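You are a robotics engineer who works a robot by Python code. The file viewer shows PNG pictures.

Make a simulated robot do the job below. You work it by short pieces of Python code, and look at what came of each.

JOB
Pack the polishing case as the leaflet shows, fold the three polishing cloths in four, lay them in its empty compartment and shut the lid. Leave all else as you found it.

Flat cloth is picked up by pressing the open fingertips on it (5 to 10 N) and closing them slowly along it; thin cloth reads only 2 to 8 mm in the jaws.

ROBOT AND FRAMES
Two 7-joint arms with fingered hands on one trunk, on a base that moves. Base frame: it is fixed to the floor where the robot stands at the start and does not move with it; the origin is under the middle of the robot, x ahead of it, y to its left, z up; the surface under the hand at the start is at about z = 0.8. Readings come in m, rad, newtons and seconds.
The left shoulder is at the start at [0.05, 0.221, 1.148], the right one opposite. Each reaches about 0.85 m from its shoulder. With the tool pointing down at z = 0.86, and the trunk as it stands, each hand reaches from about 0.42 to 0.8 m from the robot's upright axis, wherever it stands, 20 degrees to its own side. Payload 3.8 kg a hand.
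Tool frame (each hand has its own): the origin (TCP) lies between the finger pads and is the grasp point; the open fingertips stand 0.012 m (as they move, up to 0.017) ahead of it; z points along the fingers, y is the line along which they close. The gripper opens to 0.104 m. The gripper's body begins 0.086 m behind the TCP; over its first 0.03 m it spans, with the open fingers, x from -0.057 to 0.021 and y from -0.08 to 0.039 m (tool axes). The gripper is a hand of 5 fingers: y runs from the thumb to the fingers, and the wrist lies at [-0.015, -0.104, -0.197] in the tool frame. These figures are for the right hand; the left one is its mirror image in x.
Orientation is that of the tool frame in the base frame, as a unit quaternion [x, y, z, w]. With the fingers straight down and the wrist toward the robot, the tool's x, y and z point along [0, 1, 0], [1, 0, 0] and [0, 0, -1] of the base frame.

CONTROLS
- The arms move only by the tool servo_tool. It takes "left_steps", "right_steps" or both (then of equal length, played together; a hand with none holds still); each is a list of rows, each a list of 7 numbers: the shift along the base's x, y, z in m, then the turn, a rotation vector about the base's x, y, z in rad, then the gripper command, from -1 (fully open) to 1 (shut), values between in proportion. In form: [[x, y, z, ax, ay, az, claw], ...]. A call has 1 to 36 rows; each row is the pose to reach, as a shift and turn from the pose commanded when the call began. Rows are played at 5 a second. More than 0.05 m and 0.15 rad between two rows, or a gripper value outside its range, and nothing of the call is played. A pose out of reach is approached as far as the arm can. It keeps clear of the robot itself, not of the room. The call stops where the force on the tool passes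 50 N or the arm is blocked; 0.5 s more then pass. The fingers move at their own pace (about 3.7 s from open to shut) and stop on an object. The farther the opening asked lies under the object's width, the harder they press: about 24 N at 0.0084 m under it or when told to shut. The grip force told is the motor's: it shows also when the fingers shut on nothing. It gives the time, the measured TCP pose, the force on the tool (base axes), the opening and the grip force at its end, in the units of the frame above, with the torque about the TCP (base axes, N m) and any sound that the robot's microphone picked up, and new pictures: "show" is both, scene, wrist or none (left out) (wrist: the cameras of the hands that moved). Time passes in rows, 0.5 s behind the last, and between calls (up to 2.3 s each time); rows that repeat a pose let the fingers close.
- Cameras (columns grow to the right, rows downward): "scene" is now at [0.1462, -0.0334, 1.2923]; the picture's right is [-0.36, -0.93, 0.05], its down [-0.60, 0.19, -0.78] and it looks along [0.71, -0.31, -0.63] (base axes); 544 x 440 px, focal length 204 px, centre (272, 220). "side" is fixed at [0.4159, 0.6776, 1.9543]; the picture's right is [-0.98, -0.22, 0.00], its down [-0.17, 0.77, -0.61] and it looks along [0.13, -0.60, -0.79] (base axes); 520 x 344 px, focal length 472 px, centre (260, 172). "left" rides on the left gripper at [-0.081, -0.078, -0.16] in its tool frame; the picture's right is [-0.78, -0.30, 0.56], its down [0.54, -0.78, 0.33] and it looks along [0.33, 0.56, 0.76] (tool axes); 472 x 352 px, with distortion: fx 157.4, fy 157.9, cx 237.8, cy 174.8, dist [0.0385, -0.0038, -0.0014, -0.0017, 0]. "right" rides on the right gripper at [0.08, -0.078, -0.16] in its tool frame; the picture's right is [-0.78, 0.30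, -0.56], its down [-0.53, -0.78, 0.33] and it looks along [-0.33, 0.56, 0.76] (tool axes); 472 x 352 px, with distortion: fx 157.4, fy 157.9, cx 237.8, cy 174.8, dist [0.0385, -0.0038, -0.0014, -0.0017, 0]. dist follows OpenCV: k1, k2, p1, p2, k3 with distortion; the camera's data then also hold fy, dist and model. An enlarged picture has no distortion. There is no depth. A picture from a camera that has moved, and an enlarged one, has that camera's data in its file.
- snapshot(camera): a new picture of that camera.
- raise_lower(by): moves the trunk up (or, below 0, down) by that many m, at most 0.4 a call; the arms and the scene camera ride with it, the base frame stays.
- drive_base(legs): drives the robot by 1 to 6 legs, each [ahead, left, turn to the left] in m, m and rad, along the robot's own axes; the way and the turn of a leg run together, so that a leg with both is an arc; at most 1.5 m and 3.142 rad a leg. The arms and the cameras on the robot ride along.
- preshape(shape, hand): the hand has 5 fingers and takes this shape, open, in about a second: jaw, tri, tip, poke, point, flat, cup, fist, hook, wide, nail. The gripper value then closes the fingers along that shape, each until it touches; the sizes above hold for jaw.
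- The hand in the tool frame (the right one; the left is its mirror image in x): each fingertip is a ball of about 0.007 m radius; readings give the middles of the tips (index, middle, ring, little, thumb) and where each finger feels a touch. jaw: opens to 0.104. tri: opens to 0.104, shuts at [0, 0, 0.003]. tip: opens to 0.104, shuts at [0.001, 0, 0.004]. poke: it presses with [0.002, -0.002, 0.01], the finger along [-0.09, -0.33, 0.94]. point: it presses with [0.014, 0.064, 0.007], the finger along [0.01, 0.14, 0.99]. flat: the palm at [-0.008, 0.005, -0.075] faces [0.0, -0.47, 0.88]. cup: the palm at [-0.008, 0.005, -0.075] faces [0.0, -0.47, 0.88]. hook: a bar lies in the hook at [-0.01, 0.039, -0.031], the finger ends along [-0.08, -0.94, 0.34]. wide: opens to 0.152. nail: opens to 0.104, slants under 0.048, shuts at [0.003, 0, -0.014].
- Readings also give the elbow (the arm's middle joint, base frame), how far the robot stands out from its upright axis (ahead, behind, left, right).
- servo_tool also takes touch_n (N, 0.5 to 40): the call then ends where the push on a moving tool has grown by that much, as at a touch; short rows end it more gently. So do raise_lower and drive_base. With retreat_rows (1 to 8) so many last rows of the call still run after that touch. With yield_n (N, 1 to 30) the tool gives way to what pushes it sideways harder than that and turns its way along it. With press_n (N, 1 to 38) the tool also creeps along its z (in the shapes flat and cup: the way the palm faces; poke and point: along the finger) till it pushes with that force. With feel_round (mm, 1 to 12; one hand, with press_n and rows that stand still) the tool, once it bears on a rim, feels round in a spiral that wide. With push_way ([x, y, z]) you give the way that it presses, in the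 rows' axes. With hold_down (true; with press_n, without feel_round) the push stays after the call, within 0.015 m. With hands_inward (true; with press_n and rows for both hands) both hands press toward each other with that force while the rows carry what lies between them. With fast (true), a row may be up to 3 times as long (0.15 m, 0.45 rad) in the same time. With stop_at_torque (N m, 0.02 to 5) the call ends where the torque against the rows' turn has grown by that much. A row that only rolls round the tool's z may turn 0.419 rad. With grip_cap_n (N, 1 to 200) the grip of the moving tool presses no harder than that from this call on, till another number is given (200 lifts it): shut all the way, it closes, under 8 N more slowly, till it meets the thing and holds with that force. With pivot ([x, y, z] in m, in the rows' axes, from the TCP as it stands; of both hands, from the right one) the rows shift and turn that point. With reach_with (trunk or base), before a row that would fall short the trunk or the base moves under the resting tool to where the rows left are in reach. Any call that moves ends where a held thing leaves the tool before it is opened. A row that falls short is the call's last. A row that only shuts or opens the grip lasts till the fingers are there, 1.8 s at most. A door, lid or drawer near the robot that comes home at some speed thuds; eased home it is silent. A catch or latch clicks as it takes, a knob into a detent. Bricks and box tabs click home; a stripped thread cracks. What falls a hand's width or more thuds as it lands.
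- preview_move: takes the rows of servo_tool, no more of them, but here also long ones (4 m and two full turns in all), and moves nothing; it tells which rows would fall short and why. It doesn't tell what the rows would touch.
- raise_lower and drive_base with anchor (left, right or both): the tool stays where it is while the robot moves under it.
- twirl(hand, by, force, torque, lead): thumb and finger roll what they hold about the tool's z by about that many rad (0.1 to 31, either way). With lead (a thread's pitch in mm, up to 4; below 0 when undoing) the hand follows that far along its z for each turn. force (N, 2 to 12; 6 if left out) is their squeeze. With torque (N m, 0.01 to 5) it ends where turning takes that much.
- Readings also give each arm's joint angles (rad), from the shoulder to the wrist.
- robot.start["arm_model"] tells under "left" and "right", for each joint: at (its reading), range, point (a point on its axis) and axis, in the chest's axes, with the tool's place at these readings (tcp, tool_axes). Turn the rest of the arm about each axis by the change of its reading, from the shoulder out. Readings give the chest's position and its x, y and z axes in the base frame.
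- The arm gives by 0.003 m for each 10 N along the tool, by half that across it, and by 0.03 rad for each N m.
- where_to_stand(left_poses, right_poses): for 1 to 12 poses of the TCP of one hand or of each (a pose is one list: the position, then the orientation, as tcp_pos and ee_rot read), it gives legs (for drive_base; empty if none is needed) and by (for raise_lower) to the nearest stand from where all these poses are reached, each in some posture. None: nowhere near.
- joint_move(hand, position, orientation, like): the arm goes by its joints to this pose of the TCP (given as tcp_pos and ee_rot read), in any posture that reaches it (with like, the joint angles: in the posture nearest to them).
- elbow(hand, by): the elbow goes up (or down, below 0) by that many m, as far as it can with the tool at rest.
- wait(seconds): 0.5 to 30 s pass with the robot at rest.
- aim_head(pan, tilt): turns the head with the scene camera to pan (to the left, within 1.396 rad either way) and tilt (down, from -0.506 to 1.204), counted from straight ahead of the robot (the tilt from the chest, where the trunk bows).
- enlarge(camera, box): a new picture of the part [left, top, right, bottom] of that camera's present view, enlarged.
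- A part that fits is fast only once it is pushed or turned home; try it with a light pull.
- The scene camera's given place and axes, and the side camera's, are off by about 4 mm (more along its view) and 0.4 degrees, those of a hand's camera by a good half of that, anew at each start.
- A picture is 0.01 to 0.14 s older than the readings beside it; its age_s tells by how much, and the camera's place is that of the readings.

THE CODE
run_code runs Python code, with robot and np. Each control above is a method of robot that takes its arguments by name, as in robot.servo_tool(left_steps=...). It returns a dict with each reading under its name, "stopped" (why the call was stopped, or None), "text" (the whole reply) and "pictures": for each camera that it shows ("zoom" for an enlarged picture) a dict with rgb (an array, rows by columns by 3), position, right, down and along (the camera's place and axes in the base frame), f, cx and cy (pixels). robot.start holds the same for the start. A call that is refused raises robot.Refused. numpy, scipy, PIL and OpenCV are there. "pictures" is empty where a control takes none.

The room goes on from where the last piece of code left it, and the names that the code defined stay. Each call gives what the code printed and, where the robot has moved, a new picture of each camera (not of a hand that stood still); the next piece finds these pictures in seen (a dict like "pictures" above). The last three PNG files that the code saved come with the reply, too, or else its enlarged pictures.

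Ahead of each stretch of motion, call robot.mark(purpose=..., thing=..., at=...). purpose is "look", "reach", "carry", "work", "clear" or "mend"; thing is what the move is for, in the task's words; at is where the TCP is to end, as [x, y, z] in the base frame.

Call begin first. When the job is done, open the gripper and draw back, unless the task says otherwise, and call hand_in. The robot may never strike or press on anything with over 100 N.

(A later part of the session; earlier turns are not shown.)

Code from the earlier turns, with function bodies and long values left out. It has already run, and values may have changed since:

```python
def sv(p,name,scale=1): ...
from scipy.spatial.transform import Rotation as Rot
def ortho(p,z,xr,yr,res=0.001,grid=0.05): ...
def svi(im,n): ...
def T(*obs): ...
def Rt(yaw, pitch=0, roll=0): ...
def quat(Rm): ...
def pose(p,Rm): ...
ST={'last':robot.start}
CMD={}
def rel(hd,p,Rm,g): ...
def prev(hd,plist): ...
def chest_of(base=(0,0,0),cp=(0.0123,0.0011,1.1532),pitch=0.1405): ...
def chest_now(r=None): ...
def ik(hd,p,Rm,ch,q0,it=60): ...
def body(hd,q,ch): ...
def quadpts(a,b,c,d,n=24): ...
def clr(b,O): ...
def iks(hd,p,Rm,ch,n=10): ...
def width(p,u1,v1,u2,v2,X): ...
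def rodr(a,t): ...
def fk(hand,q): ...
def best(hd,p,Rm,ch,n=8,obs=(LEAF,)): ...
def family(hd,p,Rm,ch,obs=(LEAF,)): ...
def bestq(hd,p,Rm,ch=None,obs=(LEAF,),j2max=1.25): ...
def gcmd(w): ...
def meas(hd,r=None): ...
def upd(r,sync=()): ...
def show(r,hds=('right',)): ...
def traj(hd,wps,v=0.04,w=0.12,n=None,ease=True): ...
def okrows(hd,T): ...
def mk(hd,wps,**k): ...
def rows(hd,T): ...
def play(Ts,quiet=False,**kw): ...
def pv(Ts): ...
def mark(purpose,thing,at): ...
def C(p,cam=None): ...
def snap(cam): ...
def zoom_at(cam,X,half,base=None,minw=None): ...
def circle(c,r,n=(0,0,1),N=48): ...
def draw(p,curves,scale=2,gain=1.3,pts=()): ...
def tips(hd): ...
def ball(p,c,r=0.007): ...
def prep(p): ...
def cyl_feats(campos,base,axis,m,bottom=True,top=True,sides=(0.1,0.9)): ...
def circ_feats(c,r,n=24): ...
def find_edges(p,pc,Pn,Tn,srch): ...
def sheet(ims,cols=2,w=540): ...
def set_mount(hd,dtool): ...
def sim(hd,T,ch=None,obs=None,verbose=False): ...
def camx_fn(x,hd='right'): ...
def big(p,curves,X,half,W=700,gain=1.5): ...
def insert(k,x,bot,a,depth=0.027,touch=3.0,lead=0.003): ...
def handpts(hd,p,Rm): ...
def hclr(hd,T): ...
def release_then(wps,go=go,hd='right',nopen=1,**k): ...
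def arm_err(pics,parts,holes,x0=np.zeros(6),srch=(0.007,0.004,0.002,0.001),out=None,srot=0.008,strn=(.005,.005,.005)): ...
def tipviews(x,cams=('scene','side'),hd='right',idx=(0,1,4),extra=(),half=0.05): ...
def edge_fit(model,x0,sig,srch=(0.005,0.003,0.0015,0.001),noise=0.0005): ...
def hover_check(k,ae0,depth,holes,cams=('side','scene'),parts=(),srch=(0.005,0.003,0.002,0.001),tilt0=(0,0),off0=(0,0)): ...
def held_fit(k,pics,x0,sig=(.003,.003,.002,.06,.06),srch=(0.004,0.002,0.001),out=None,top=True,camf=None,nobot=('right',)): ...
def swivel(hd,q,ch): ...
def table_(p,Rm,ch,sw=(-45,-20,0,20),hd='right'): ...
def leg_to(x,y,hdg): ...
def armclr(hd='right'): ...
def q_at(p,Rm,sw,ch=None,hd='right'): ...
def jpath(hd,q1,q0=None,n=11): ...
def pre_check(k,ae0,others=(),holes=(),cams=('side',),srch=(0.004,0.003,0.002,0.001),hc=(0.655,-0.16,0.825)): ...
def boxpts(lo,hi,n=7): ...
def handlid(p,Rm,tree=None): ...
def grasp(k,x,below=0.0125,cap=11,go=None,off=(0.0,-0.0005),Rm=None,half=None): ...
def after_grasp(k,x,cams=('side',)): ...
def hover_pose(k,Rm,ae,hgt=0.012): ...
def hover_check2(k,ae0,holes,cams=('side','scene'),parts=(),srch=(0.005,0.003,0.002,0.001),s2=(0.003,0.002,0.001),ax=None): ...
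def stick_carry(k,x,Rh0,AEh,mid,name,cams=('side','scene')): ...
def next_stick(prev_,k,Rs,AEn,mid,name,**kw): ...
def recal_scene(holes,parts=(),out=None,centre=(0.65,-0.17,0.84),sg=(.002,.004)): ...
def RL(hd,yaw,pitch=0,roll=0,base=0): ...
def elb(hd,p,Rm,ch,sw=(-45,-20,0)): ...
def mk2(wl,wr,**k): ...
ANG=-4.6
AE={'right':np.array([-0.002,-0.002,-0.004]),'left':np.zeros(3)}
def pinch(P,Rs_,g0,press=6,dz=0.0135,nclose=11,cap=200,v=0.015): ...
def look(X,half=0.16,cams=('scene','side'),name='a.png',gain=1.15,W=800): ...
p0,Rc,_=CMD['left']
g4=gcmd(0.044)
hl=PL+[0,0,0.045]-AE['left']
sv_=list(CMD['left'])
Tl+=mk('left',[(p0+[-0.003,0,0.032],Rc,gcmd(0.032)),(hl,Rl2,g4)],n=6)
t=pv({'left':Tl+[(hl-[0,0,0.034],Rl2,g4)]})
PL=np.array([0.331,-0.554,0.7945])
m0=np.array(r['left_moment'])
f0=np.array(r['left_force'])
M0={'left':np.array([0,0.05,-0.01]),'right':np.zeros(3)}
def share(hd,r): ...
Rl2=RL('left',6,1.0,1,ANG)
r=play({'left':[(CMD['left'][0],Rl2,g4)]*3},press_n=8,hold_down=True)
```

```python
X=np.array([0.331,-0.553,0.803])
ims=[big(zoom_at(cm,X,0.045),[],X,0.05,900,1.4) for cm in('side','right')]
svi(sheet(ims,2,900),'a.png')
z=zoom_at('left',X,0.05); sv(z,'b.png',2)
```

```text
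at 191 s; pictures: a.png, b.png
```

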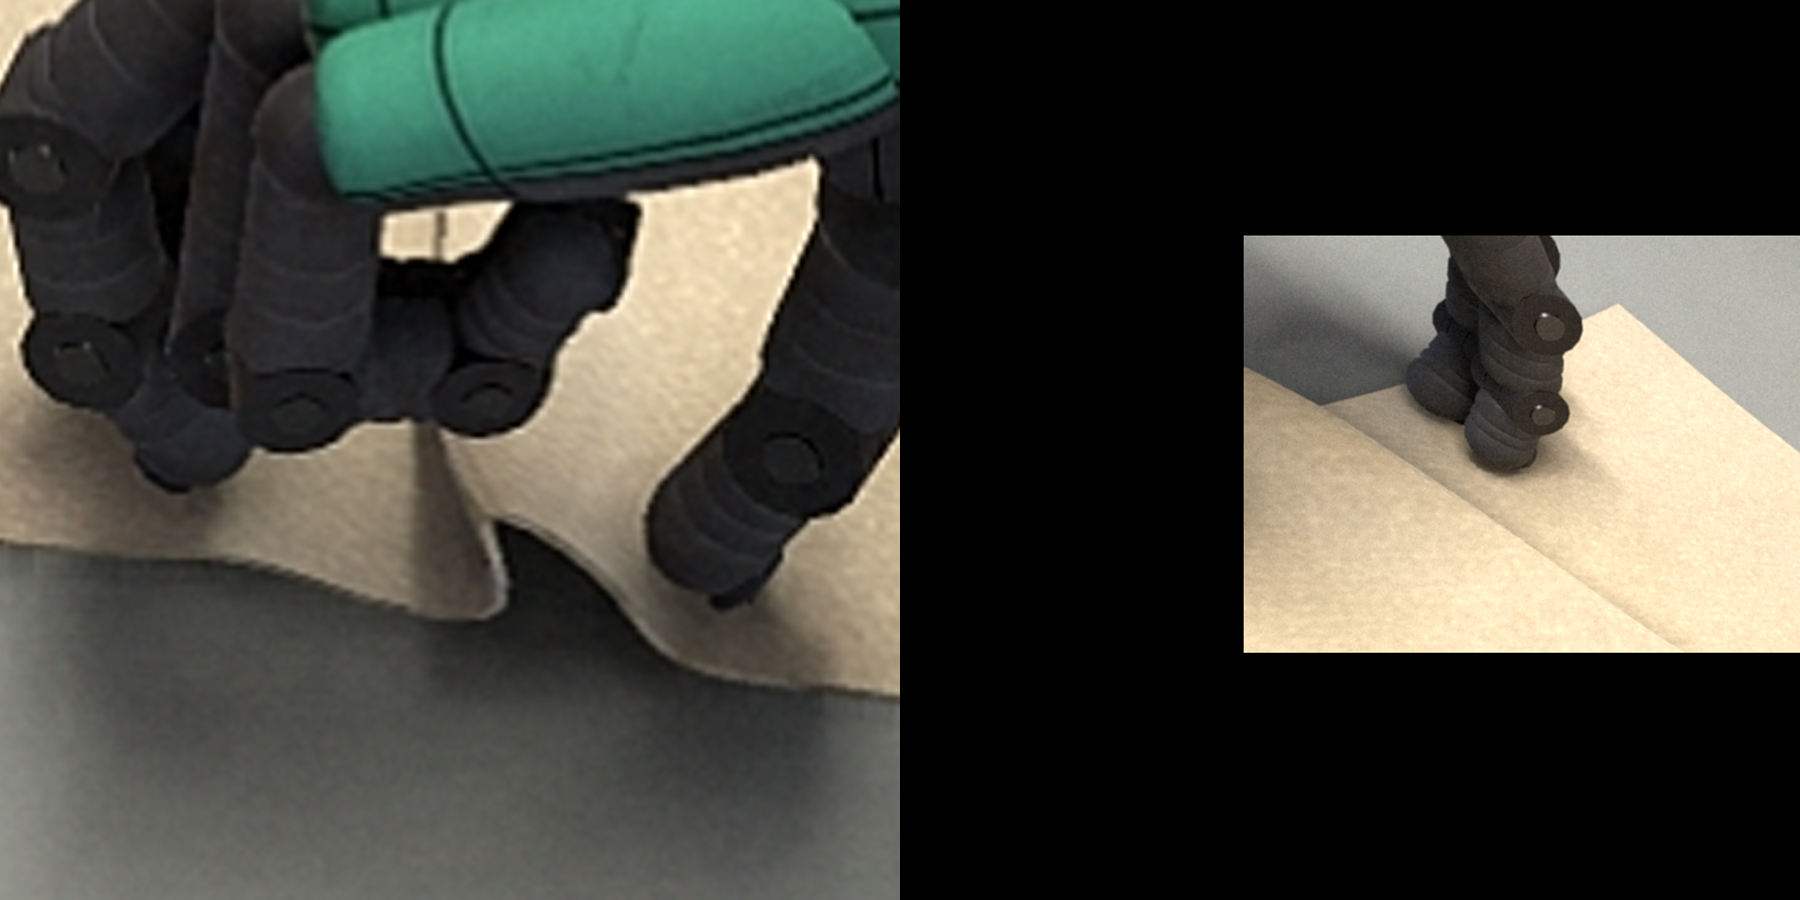

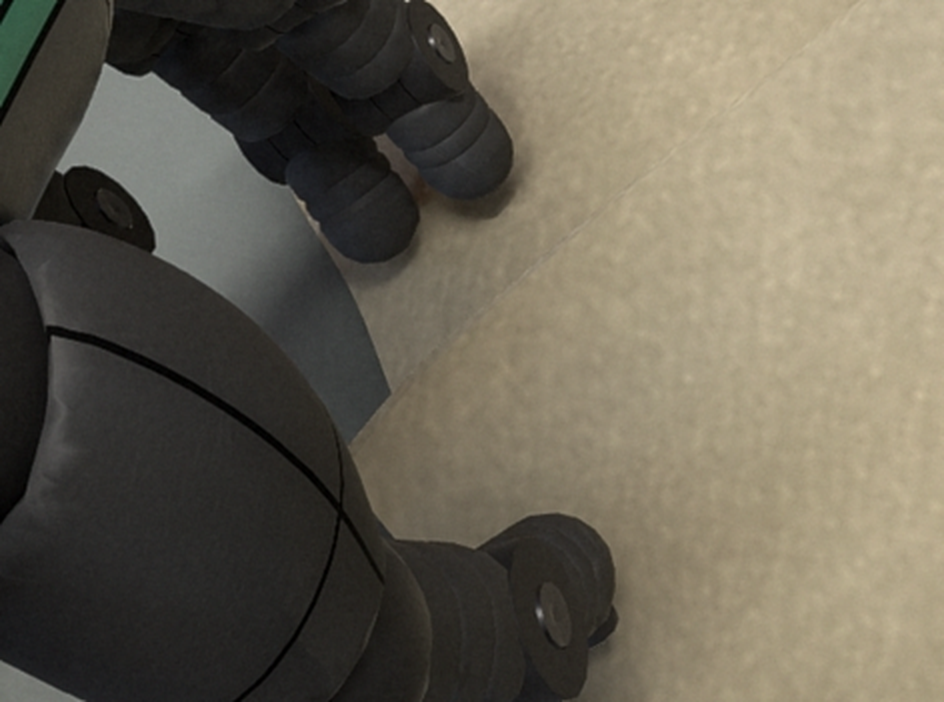

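```python
Rl2=RL('left',6,-0.6,1,ANG)
r=play({'left':[(CMD['left'][0],Rl2,g4)]*3},press_n=8,hold_down=True); print(share('left',r))
G=list(np.linspace(g4,gcmd(0.024),6)[1:])
r=play({'left':[(CMD['left'][0],Rl2,g) for g in G]},press_n=8,hold_down=True); print(share('left',r),r['left_fingertips'])
ims=[big(zoom_at('side',X,0.045),[],X,0.05,775,1.4),ortho(C(zoom_at('side',[0.335,-0.65,0.8],0.17)),0.7945,(0.19,0.5),(-0.82,-0.49),0.0004,0.02)[:775]]
svi(np.hstack(ims),'a.png')
```

```text
t 191.7 stopped: None
  left [ 0.3317 -0.5549  0.8085] ypr [-10.7   0.5  -0.9] F [0.2, 0.9, 6.8] w 0.044 gf 0.1 q [1.16, 0.8, -1.15, 2.39, 0.59, -1.64, 1.25] elb [0.1942, -0.2001, 0.9331]
  | left joints allow a turn about the tool's z of: [4.189, -1.571]
(-0.0155, 0.003, np.float64(6.8))
t 194.6 stopped: None
  left [ 0.3313 -0.5553  0.8074] ypr [-10.6   0.6  -1. ] F [0.8, -0.4, 3.8] w 0.0186 gf 2.8 q [1.16, 0.8, -1.15, 2.39, 0.58, -1.64, 1.25] elb [0.1941, -0.1999, 0.9321]
  | left joints allow a turn about the tool's z of: [4.189, -1.571]
(0.0047, 0.0035, np.float64(3.8)) [[-0.0085, 0.0136, 0.0018], [0.0087, 0.0137, 0.0022], [0.0231, -0.0071, -0.0611], [0.036, -0.0076, -0.0667], [-0.0008, -0.0061, 0.0005]]
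at 195 s; pictures: scene, left, side, a.png
```

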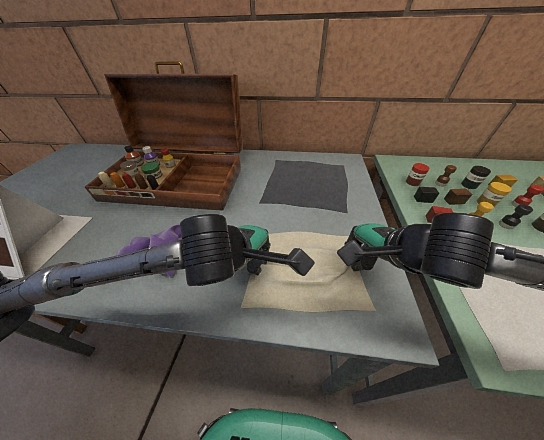

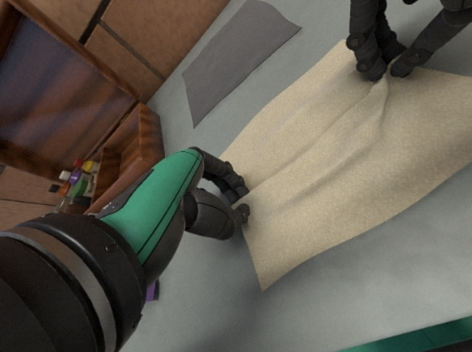

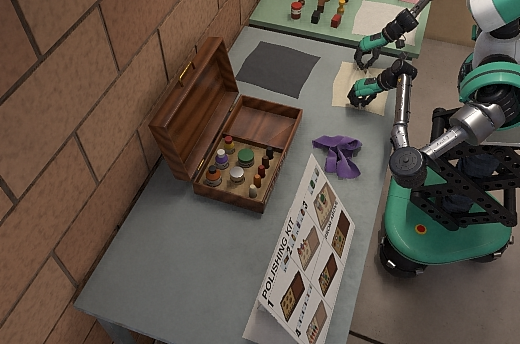

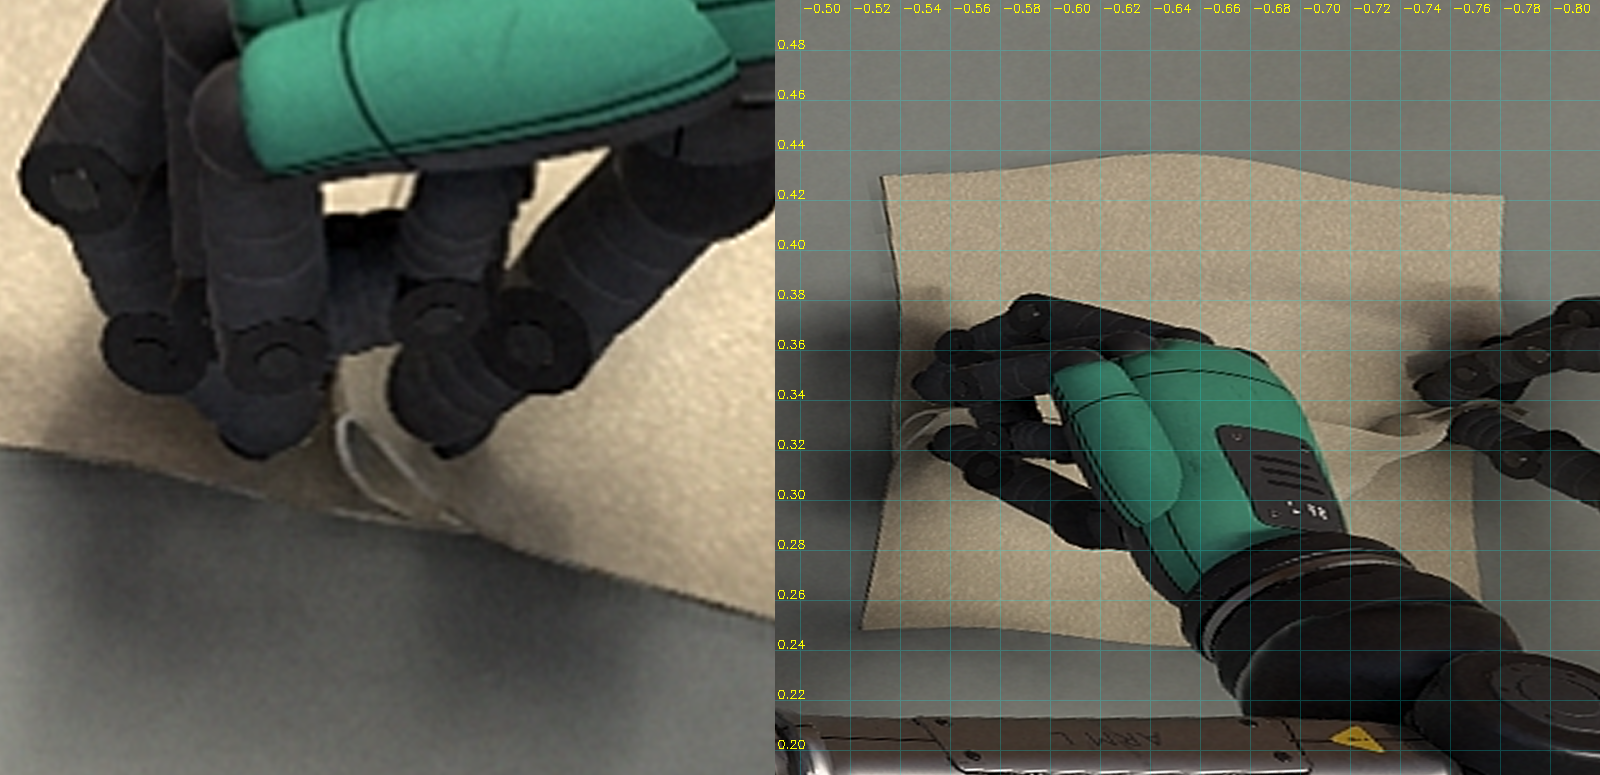

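```python
G=list(np.linspace(gcmd(0.02),gcmd(0.064),9)[1:])
r=play({'left':[(CMD['left'][0],Rl2,g) for g in G]},press_n=6,hold_down=True); print(share('left',r),r['left_fingertips'])
def chk(X=X,c=(0.335,-0.65,0.8),xr=(0.19,0.5),yr=(-0.82,-0.49)):
    o=ortho(C(zoom_at('side',c,0.17)),0.7945,xr,yr,0.0004,0.02)
    svi(np.hstack([big(zoom_at('side',X,0.055),[],X,0.06,o.shape[0],1.4),o]),'a.png')
chk()
```

```text
t 197.6 stopped: None
  left [ 0.3312 -0.5554  0.809 ] ypr [-10.6   0.7  -1. ] F [0.1, 0.0, 7.5] w 0.0694 gf 11.8 q [1.16, 0.8, -1.15, 2.39, 0.59, -1.64, 1.25] elb [0.194, -0.201, 0.9321]
  | left joints allow a turn about the tool's z of: [4.189, -1.571]
(-0.0237, 0.0037, np.float64(7.5)) [[-0.0086, 0.0374, 0.0037], [0.0095, 0.0401, 0.0042], [0.0257, -0.0068, -0.0554], [0.0359, -0.0076, -0.0622], [0.0012, -0.0438, 0.0025]]
at 198 s; pictures: scene, left, side, a.png
```

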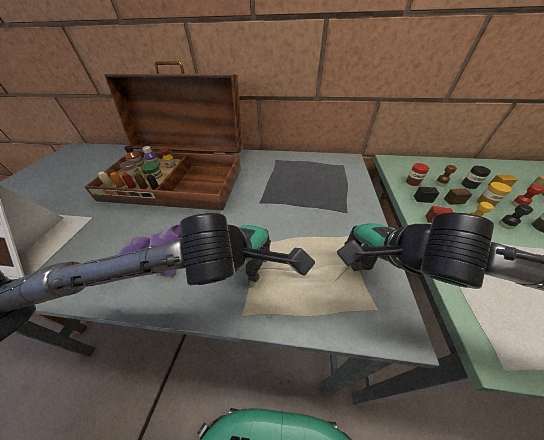

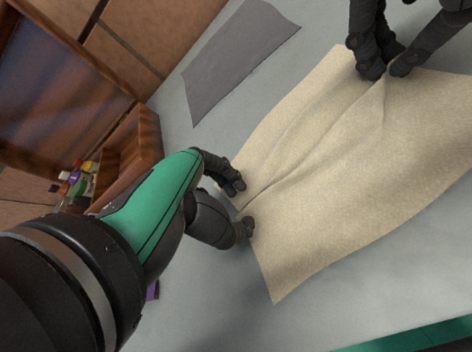

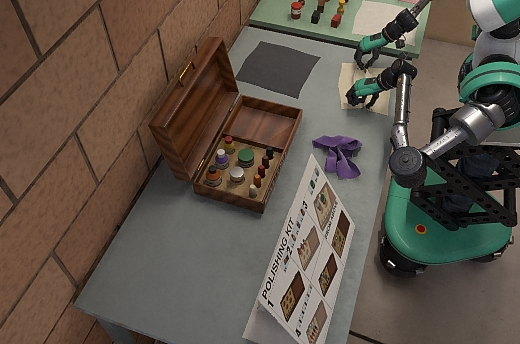

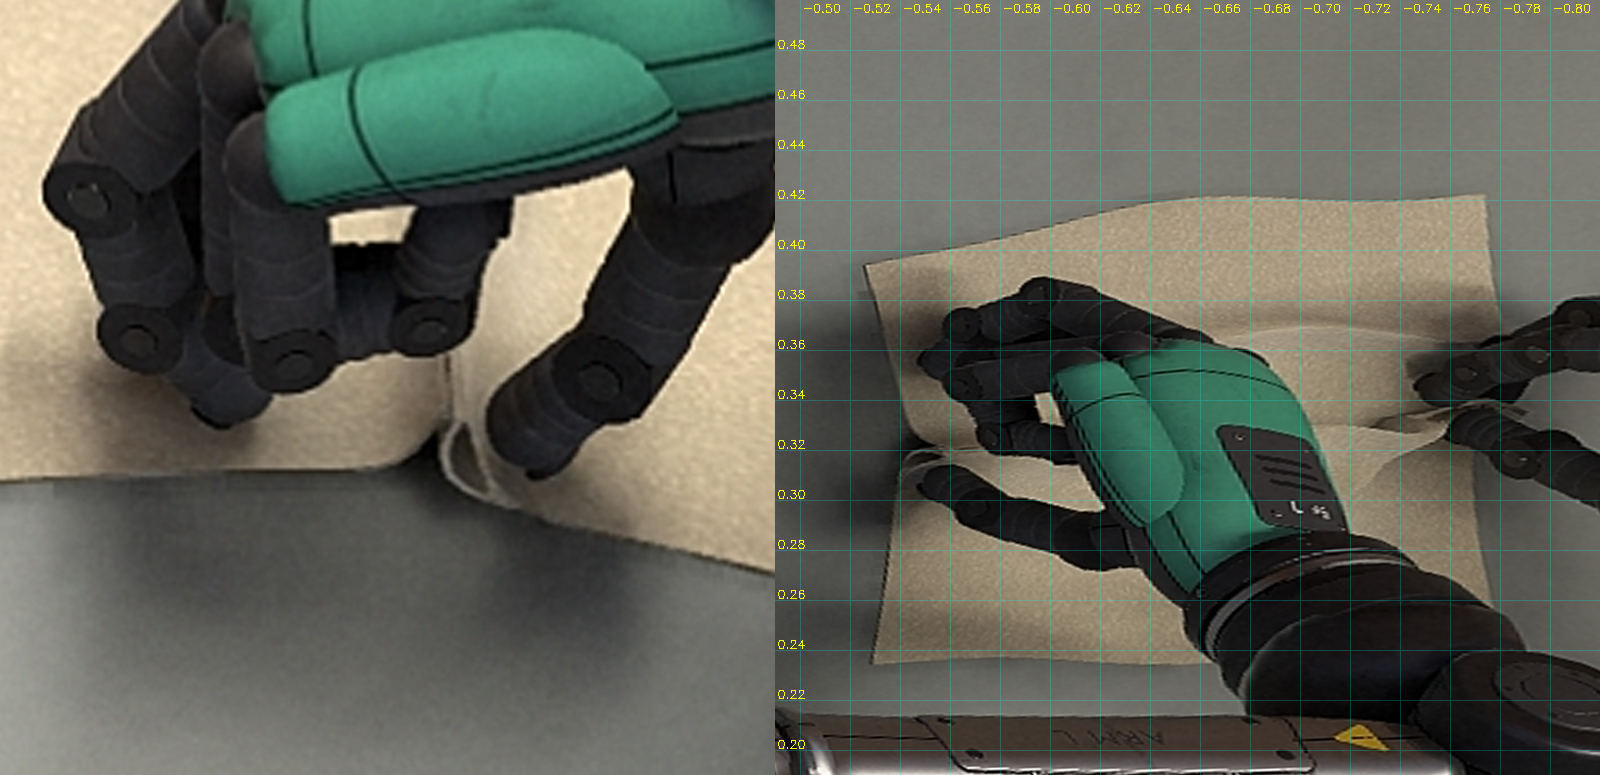

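```python
p0,Rc,g0=CMD['left']; g2=gcmd(0.02); Rd=RL('left',6,-1.5,1,ANG)
st=np.array([0.368,-0.556,0.7945])-AE['left']
mark('mend','cream polishing cloth (take out the tuck)',st+[0.085,-0.006,0.012])
Tl=mk('left',[(p0+[0.002,0,0.03],Rc,g0),(st+[-0.01,0,0.047],Rd,gcmd(0.035)),(st+[0,0,0.03],Rd,g2),(st+[0,0,0.0135],Rd,g2)],n=11)
r=play({'left':Tl})
p0=CMD['left'][0]; d=np.array([np.cos(np.radians(ANG)),np.sin(np.radians(ANG)),0])
r=play({'left':[(p0,Rd,g2)]+mk('left',[(p0+0.088*d,Rd,g2)],v=0.012)},press_n=4); print(share('left',r))
X=np.array([0.36,-0.55,0.803]); chk(X)
```

```text
t 199.7 stopped: stopped in row 3 (left hand): the held thing left the tool; the commanded pose is now the measured one
  left [ 0.3325 -0.5546  0.8317] ypr [-10.7   0.7  -0.9] F [-0.1, -0.2, 0.2] w 0.0629 gf 0.0 q [1.19, 0.79, -1.1, 2.4, 0.65, -1.69, 1.23] elb [0.2009, -0.2029, 0.9379]
  | left joints allow a turn about the tool's z of: [4.189, -1.571]
  | stopped in row 3 (left hand): the held thing left the tool; the commanded pose is now the measured one
t 202.3 stopped: None
  left [ 0.4205 -0.5619  0.8208] ypr [-10.6   1.2  -0.9] F [0.4, 0.0, 0.0] w 0.0184 gf 0.1 q [1.23, 0.7, -1.08, 2.08, 0.67, -1.55, 1.06] elb [0.2171, -0.2252, 0.938]
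  | left joints allow a turn about the tool's z of: [3.84, -1.92]
(-0.0197, -0.0037, np.float64(0.0))
at 202 s; pictures: scene, left, side, a.png
```

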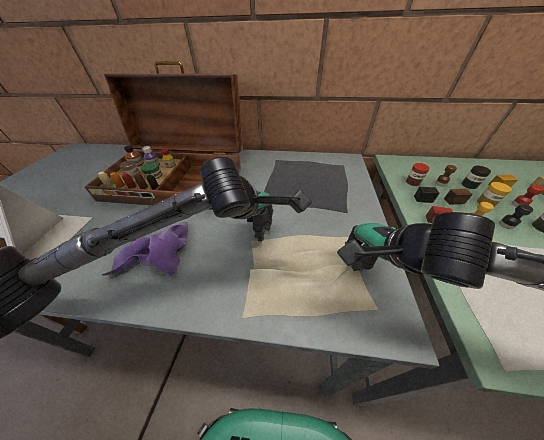

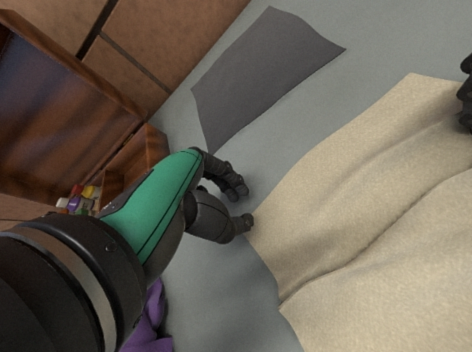

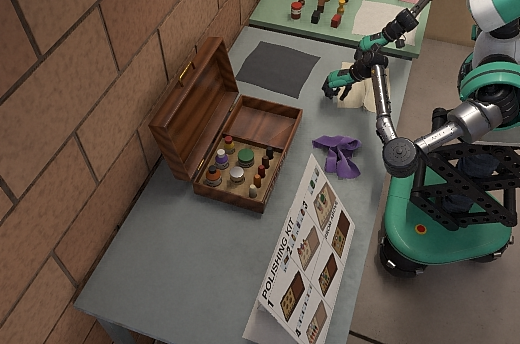

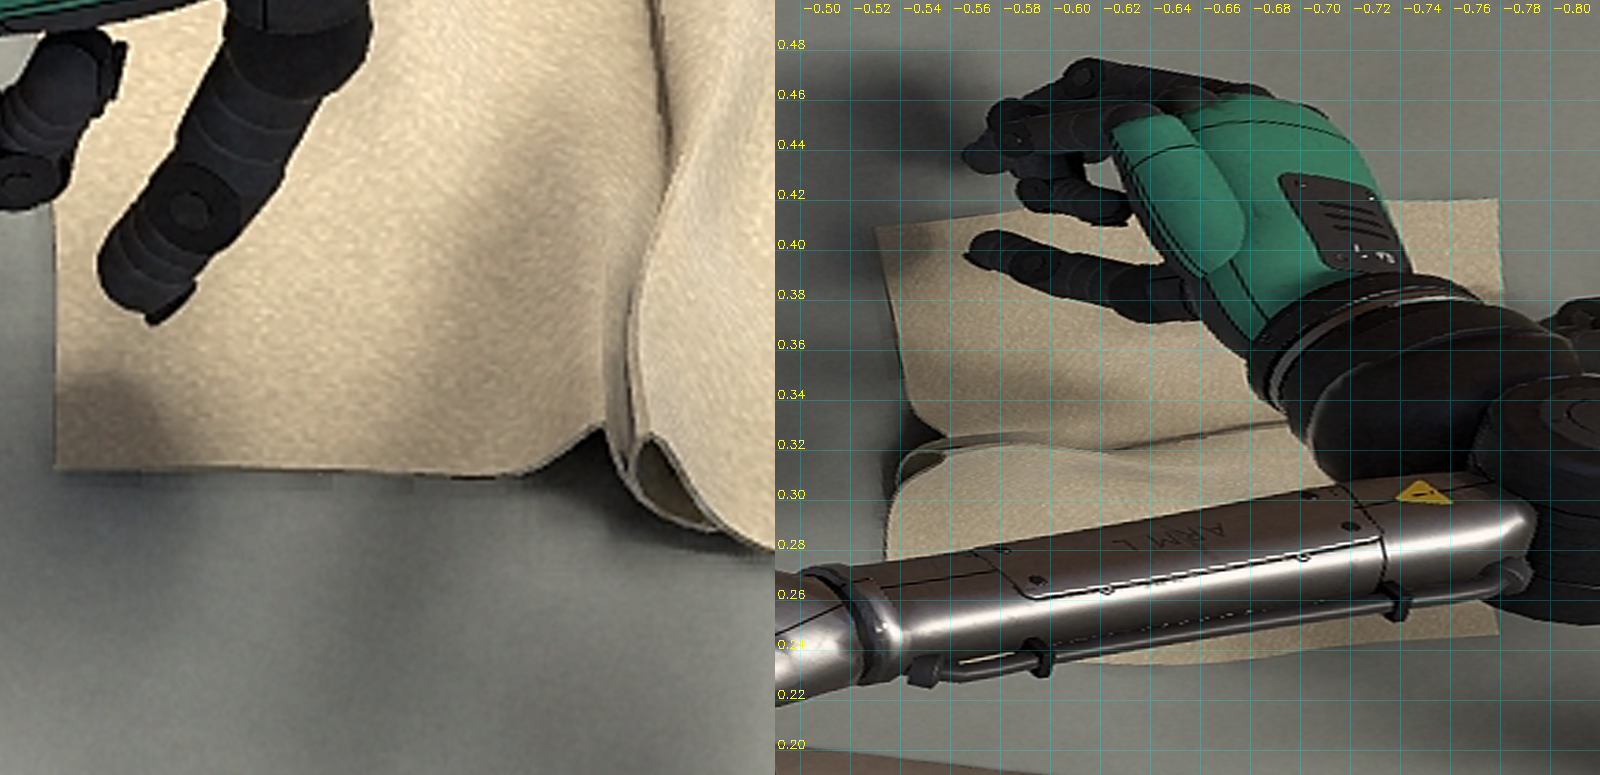

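```python
p0,Rc,g0=CMD['left']; st=np.array([0.378,-0.557,0.7945])-AE['left']
r=play({'left':mk('left',[(st+[0.006,0,0.025],Rd,g2),(st+[0,0,0.0125],Rd,g2)],n=5)})
if not r['stopped']:
    p0=CMD['left'][0]
    r=play({'left':[(p0,Rd,g2)]*2+mk('left',[(p0+0.075*d,Rd,g2)],v=0.012)},press_n=4); print(share('left',r))
chk(X)
```

```text
t 203.7 stopped: None
  left [ 0.3781 -0.5587  0.8097] ypr [-10.6   1.6  -1. ] F [0.3, -0.2, 0.3] w 0.0184 gf 0.0 q [1.17, 0.74, -1.09, 2.22, 0.63, -1.59, 1.13] elb [0.2031, -0.2131, 0.93]
  | left joints allow a turn about the tool's z of: [4.014, -1.745]
t 206.4 stopped: None
  left [ 0.4522 -0.5651  0.8079] ypr [-10.7   1.5  -1.1] F [-1.4, 0.1, 3.9] w 0.0221 gf 0.1 q [1.23, 0.65, -1.06, 1.95, 0.66, -1.48, 0.99] elb [0.2221, -0.2381, 0.9321]
  | left joints allow a turn about the tool's z of: [3.491, -2.269]
(0.0257, 0.0022, np.float64(3.9))
at 206 s; pictures: scene, left, side, a.png
```

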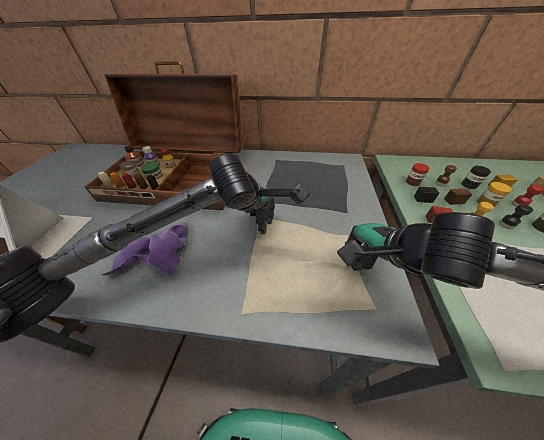

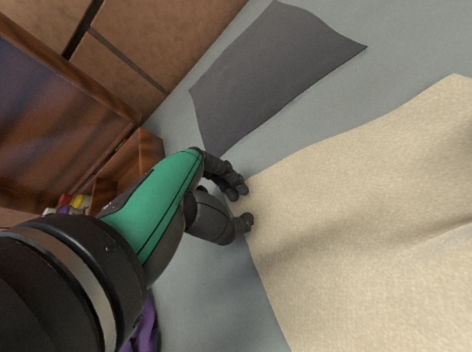

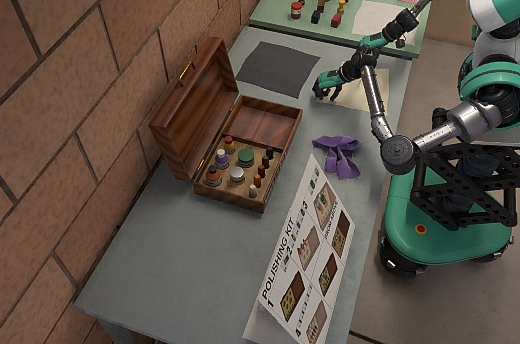

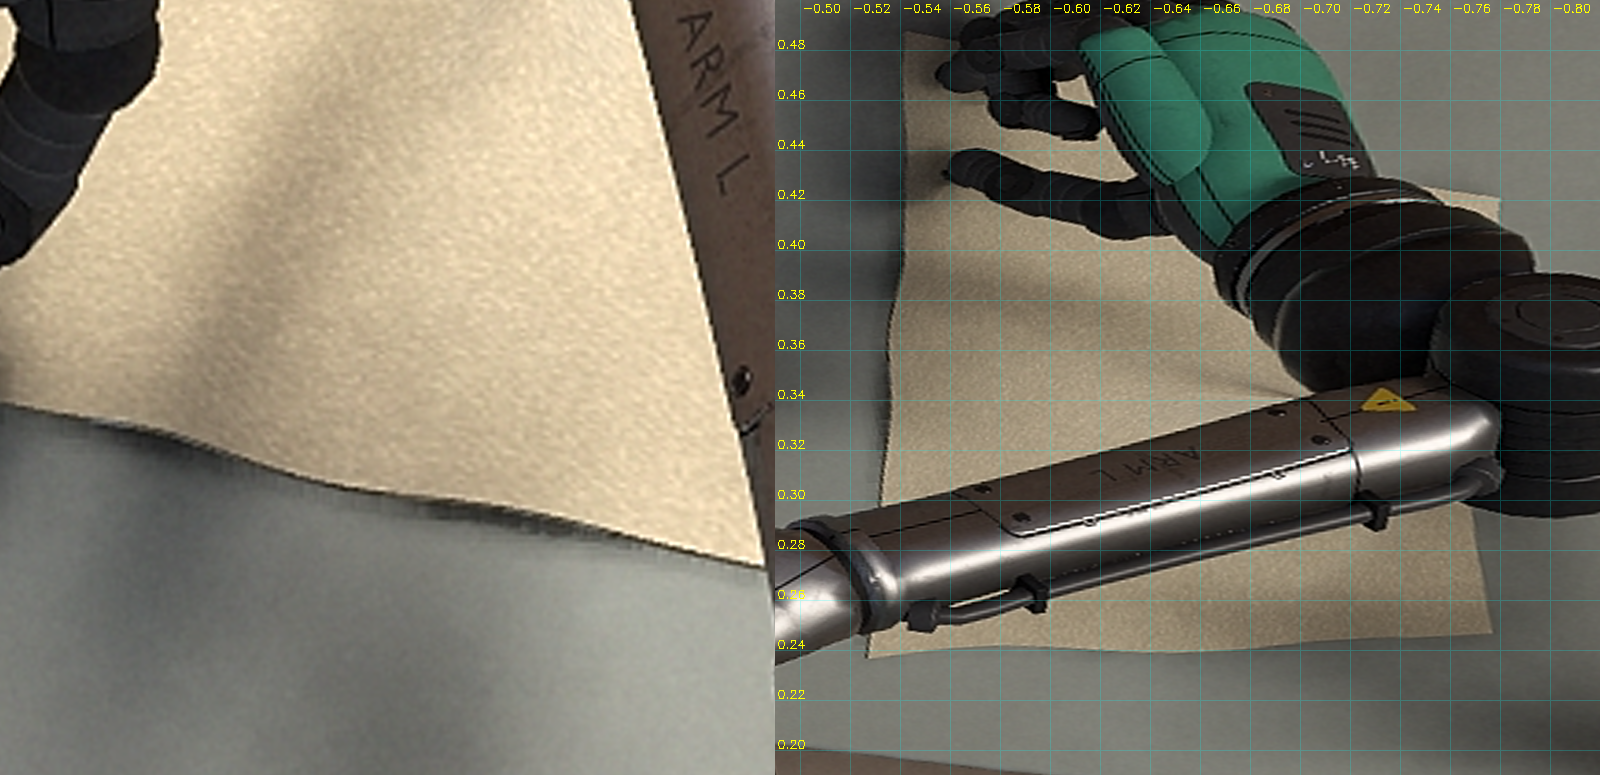

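```python
PL=np.array([0.3595,-0.558,0.7945]); g38=gcmd(0.04); Ra=RL('left',6,0,1,ANG)
p0,Rc,g0=CMD['left']; tg=PL+[0,0,0.0135]-AE['left']
mark('mend','cream polishing cloth (pinch the middle line again)',tg)
r=play({'left':mk('left',[(p0+[-0.003,0,0.018],Rc,g0),(tg+[0.015,0,0.025],Ra,g38),(tg+[0,0,0.012],Ra,g38),(tg,Ra,g38)],n=10)})
def shut(Rs_,yaw,ang,press=7,p_end=2.0,n=7,roll=1,extra=2,cap=200):
    Ts={}
    for hd in Rs_:
        p0=CMD[hd][0]; Rr_=Rs_[hd]; ax=Rr_[:,0]
        Ts[hd]=[(p0,Rot.from_rotvec(-ax*np.radians(p_end*min(1,(i+1)/n))).as_matrix()@Rr_,1.0) for i in range(n+extra)]
    r=play(Ts,press_n=press,grip_cap_n=cap)
    for hd in Rs_: print(hd,share(hd,r),np.array(r[hd+'_fingertips'])[[0,1,4]].tolist())
    return r
if not r['stopped']:
    r=play({'left':[(CMD['left'][0],Ra,g38)]*2},press_n=7,hold_down=True); print(share('left',r))
    r=shut({'left':Ra},6,ANG)
X=np.array([0.36,-0.55,0.803]); chk(X)
```

```text
t 208.6 stopped: None
  left [ 0.3602 -0.5583  0.809 ] ypr [-10.6   0.4  -0.9] F [0.5, -0.2, 0.3] w 0.0389 gf 0.1 q [1.14, 0.76, -1.09, 2.3, 0.58, -1.62, 1.17] elb [0.1969, -0.2099, 0.9242]
  | left joints allow a turn about the tool's z of: [4.189, -1.571]
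t 209.3 stopped: None
  left [ 0.3603 -0.5588  0.8084] ypr [-10.6   0.2  -0.9] F [0.4, 0.1, 7.8] w 0.0397 gf 0.1 q [1.13, 0.76, -1.09, 2.3, 0.57, -1.61, 1.17] elb [0.1961, -0.2102, 0.923]
  | left joints allow a turn about the tool's z of: [4.189, -1.571]
(-0.0118, 0.0004, np.float64(7.8))
t 211.7 stopped: None
  left [ 0.3595 -0.5587  0.8087] ypr [-10.5  -1.9  -1.1] F [-0.4, -0.5, 4.4] w 0.0 gf 23.8 q [1.12, 0.77, -1.1, 2.32, 0.53, -1.6, 1.18] elb [0.193, -0.2059, 0.9219]
  | left joints allow a turn about the tool's z of: [4.189, -0.524]
left (-0.0085, -0.0039, np.float64(4.4)) [[-0.0084, -0.0023, 0.0021], [0.0081, 0.004, 0.0034], [-0.0003, -0.0085, 0.003]]
at 212 s; pictures: scene, left, side, a.png
```

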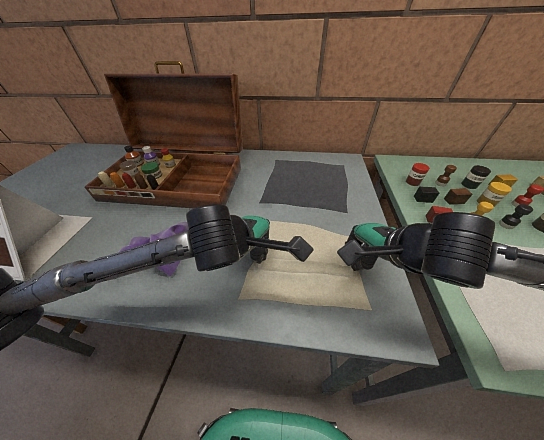

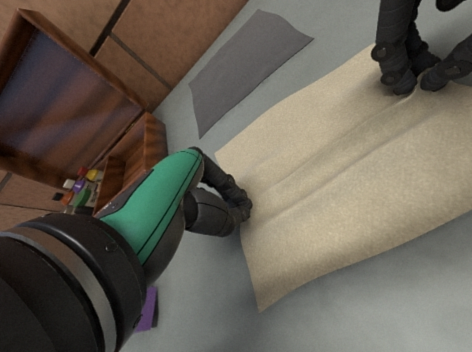

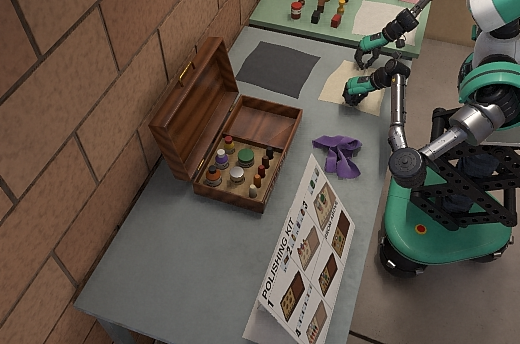

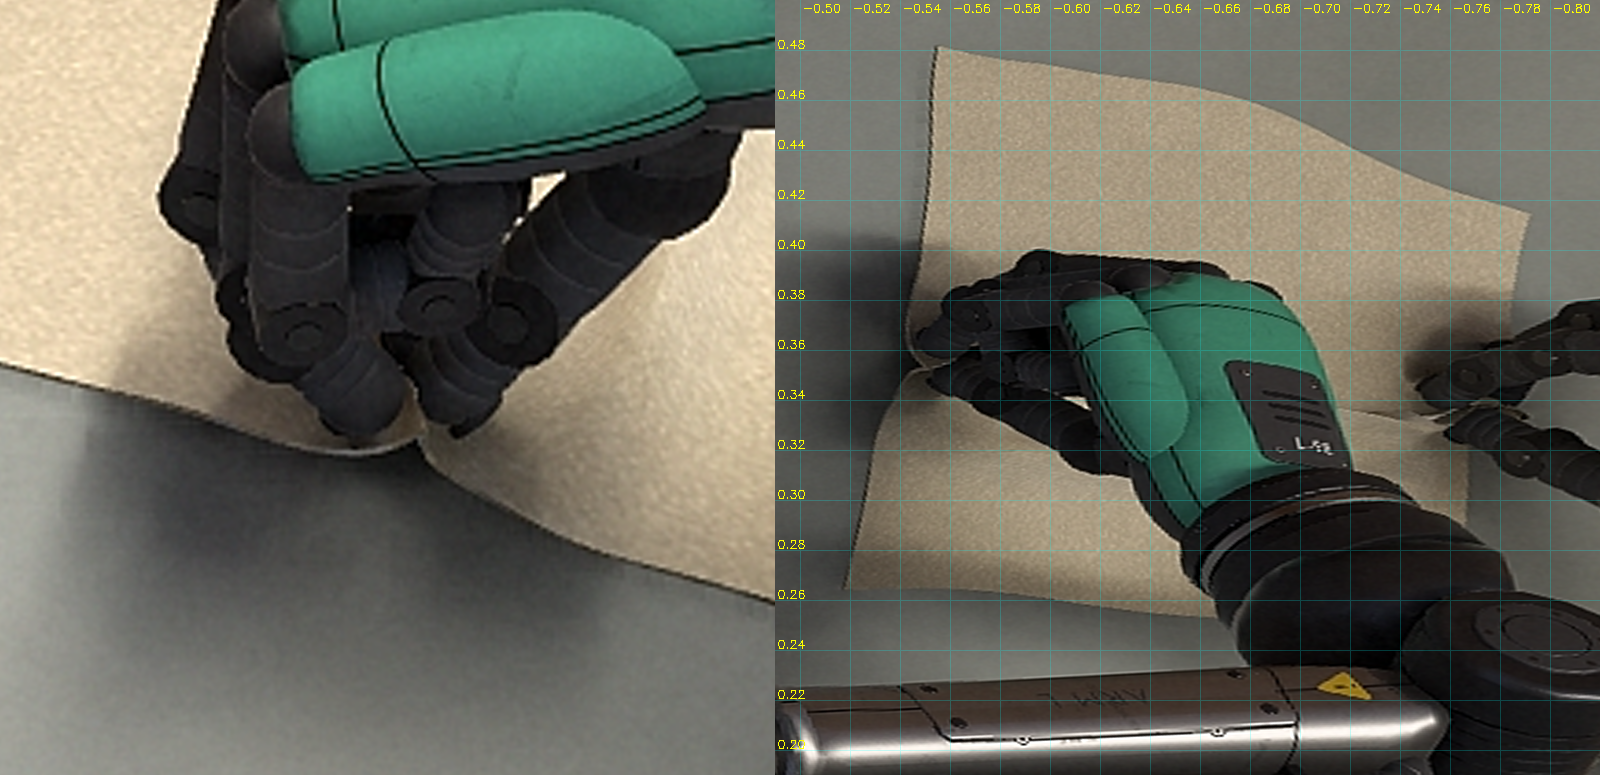

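```python
p0,Rc,g0=CMD['left']; g6=gcmd(0.06); Ra=RL('left',6,0,1,ANG)
mark('mend','cream polishing cloth (left pinch came up empty)',p0+[0.01,0,0.02])
r=play({'left':[(p0+[0,0,0.002],Rc,gcmd(0.02))]*2+[(p0+[0.001,0,0.008],Rc,gcmd(0.03)),(p0+[0.004,0,0.016],Ra,gcmd(0.04)),(p0+[0.008,0,0.022],Ra,gcmd(0.05)),(p0+[0.01,0,0.024],Ra,g6),(p0+[0.01,0,0.024],Ra,g6)]})
chk(X)
```

```text
t 213.8 stopped: None
  left [ 0.37   -0.5588  0.8304] ypr [-10.5  -0.3  -0.9] F [0.2, -0.2, -0.1] w 0.0578 gf 0.0 q [1.17, 0.74, -1.05, 2.28, 0.62, -1.64, 1.14] elb [0.2041, -0.214, 0.9302]
  | left joints allow a turn about the tool's z of: [4.014, -1.745]
at 214 s; pictures: scene, left, side, a.png
```

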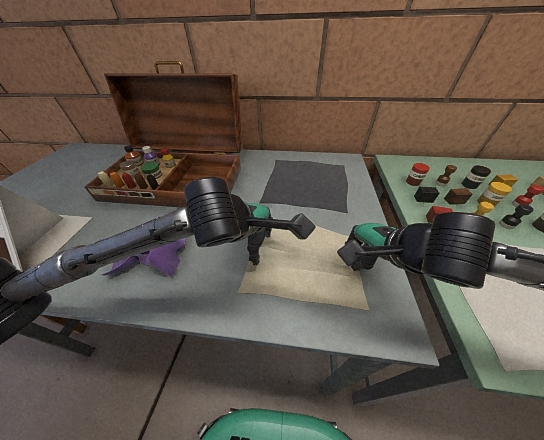

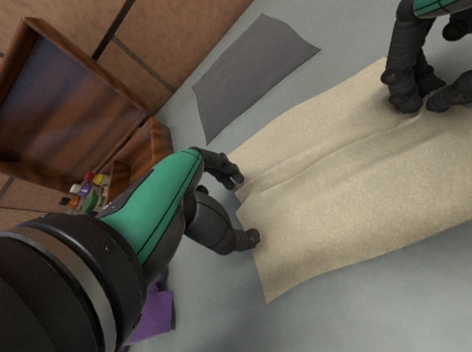

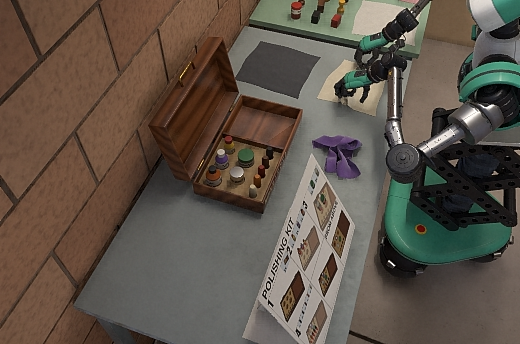

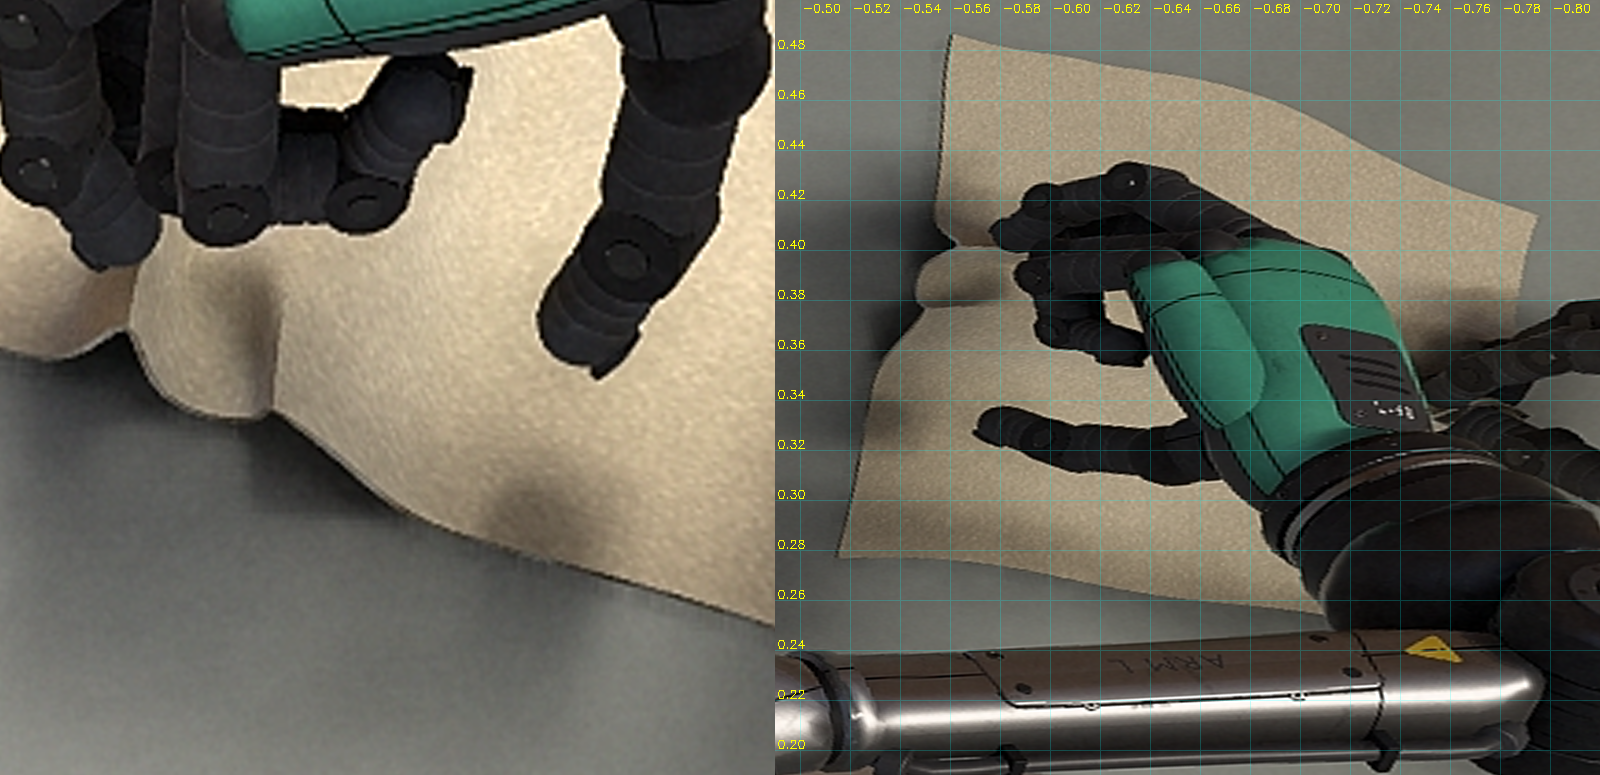

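```python
M0['left']=np.array(ST['last']['left_moment']); F0={'left':np.array(ST['last']['left_force']),'right':np.zeros(3)}; print(M0,F0)
def frac(hd,r):
    p,Rm=meas(hd); M=np.array(r[hd+'_moment'])-M0[hd]; F=np.array(r[hd+'_force'])-F0[hd]; tp=np.array(r[hd+'_fingertips'])
    M=M-np.cross([0,0,-0.011],F); c=np.cross([0,0,1],M)/max(F[2],0.5)
    yt=tp[4,1]; yf=tp[:2,1].mean(); return float((c@Rm[:,1]-yt)/(yf-yt)),float(F[2])
def pitched(Rm,deg): return Rot.from_rotvec(-Rm[:,0]*np.radians(deg)).as_matrix()@Rm
RP={}
def step(hs,w,press=8,nrow=1,cap=200,adj=True,log=True):
    """one row to opening w under press; afterwards the pitch is trimmed for the next step"""
    g=gcmd(w) if w>0 else 1.0
    r=play({hd:[(CMD[hd][0],RP[hd],g)]*nrow for hd in hs},press_n=press,hold_down=True,grip_cap_n=cap,quiet=True)
    for hd in hs:
        f,Fz=frac(hd,r); tp=np.array(r[hd+'_fingertips'])
        if log: print(hd,'w %.4f'%r[hd+'_grip_width'],'on fingers %.2f'%f,'Fz %.1f'%Fz,'z %.4f'%meas(hd)[0][2],'pitch %.2f'%np.degrees(np.arcsin(RP[hd][2,1])),'tips y',tp[[0,1,4],1],'z',tp[[0,1,4],2],'gf',r[hd+'_grip_force'],r['stopped'])
        if adj and Fz>2: RP[hd]=pitched(RP[hd],float(np.clip(f-0.5,-0.5,0.5))*1.3)
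    return r
PL=np.array([0.3775,-0.563,0.7945]); g66=gcmd(0.068); RP['left']=RL('left',7,-0.3,1,ANG); tg=PL+[0,0,0.0135]-AE['left']
r=play({'left':mk('left',[(tg+[0,0,0.012],RP['left'],g66),(tg,RP['left'],g66)],n=5)})
if not r['stopped']:
    r=step(['left'],0.068,nrow=3)
    if abs(frac('left',r)[0]-0.5)>0.3: r=step(['left'],0.068,nrow=2)
    r=step(['left'],0.085); r=step(['left'],0.102)
X=np.array([0.378,-0.555,0.803]); chk(X,xr=(0.21,0.52))
```

```text
{'left': array([0.02, 0.03, 0.01]), 'right': array([0., 0., 0.])} {'left': array([ 0.2, -0.2, -0.1]), 'right': array([0., 0., 0.])}
t 215.1 stopped: None
  left [ 0.3791 -0.5646  0.8088] ypr [-11.6   0.2  -0.9] F [0.4, -0.1, 1.5] w 0.0672 gf 0.0 q [1.14, 0.73, -1.08, 2.23, 0.59, -1.58, 1.12] elb [0.202, -0.2172, 0.9221]
  | left joints allow a turn about the tool's z of: [4.014, -1.745]
left w 0.0672 on fingers 0.41 Fz 8.3 z 0.8080 pitch -0.30 tips y [ 0.0413  0.0409 -0.0422] z [0.0043 0.0043 0.0029] gf 0.0 None
left w 0.0872 on fingers 0.71 Fz 6.8 z 0.8074 pitch -0.42 tips y [ 0.0498  0.0541 -0.0541] z [0.0042 0.0028 0.0018] gf 2.5 None
left w 0.0956 on fingers 0.94 Fz 7.0 z 0.8075 pitch -0.15 tips y [ 0.056   0.0567 -0.0576] z [0.0049 0.0036 0.0018] gf 0.0 None
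at 218 s; pictures: scene, left, side, a.png
```

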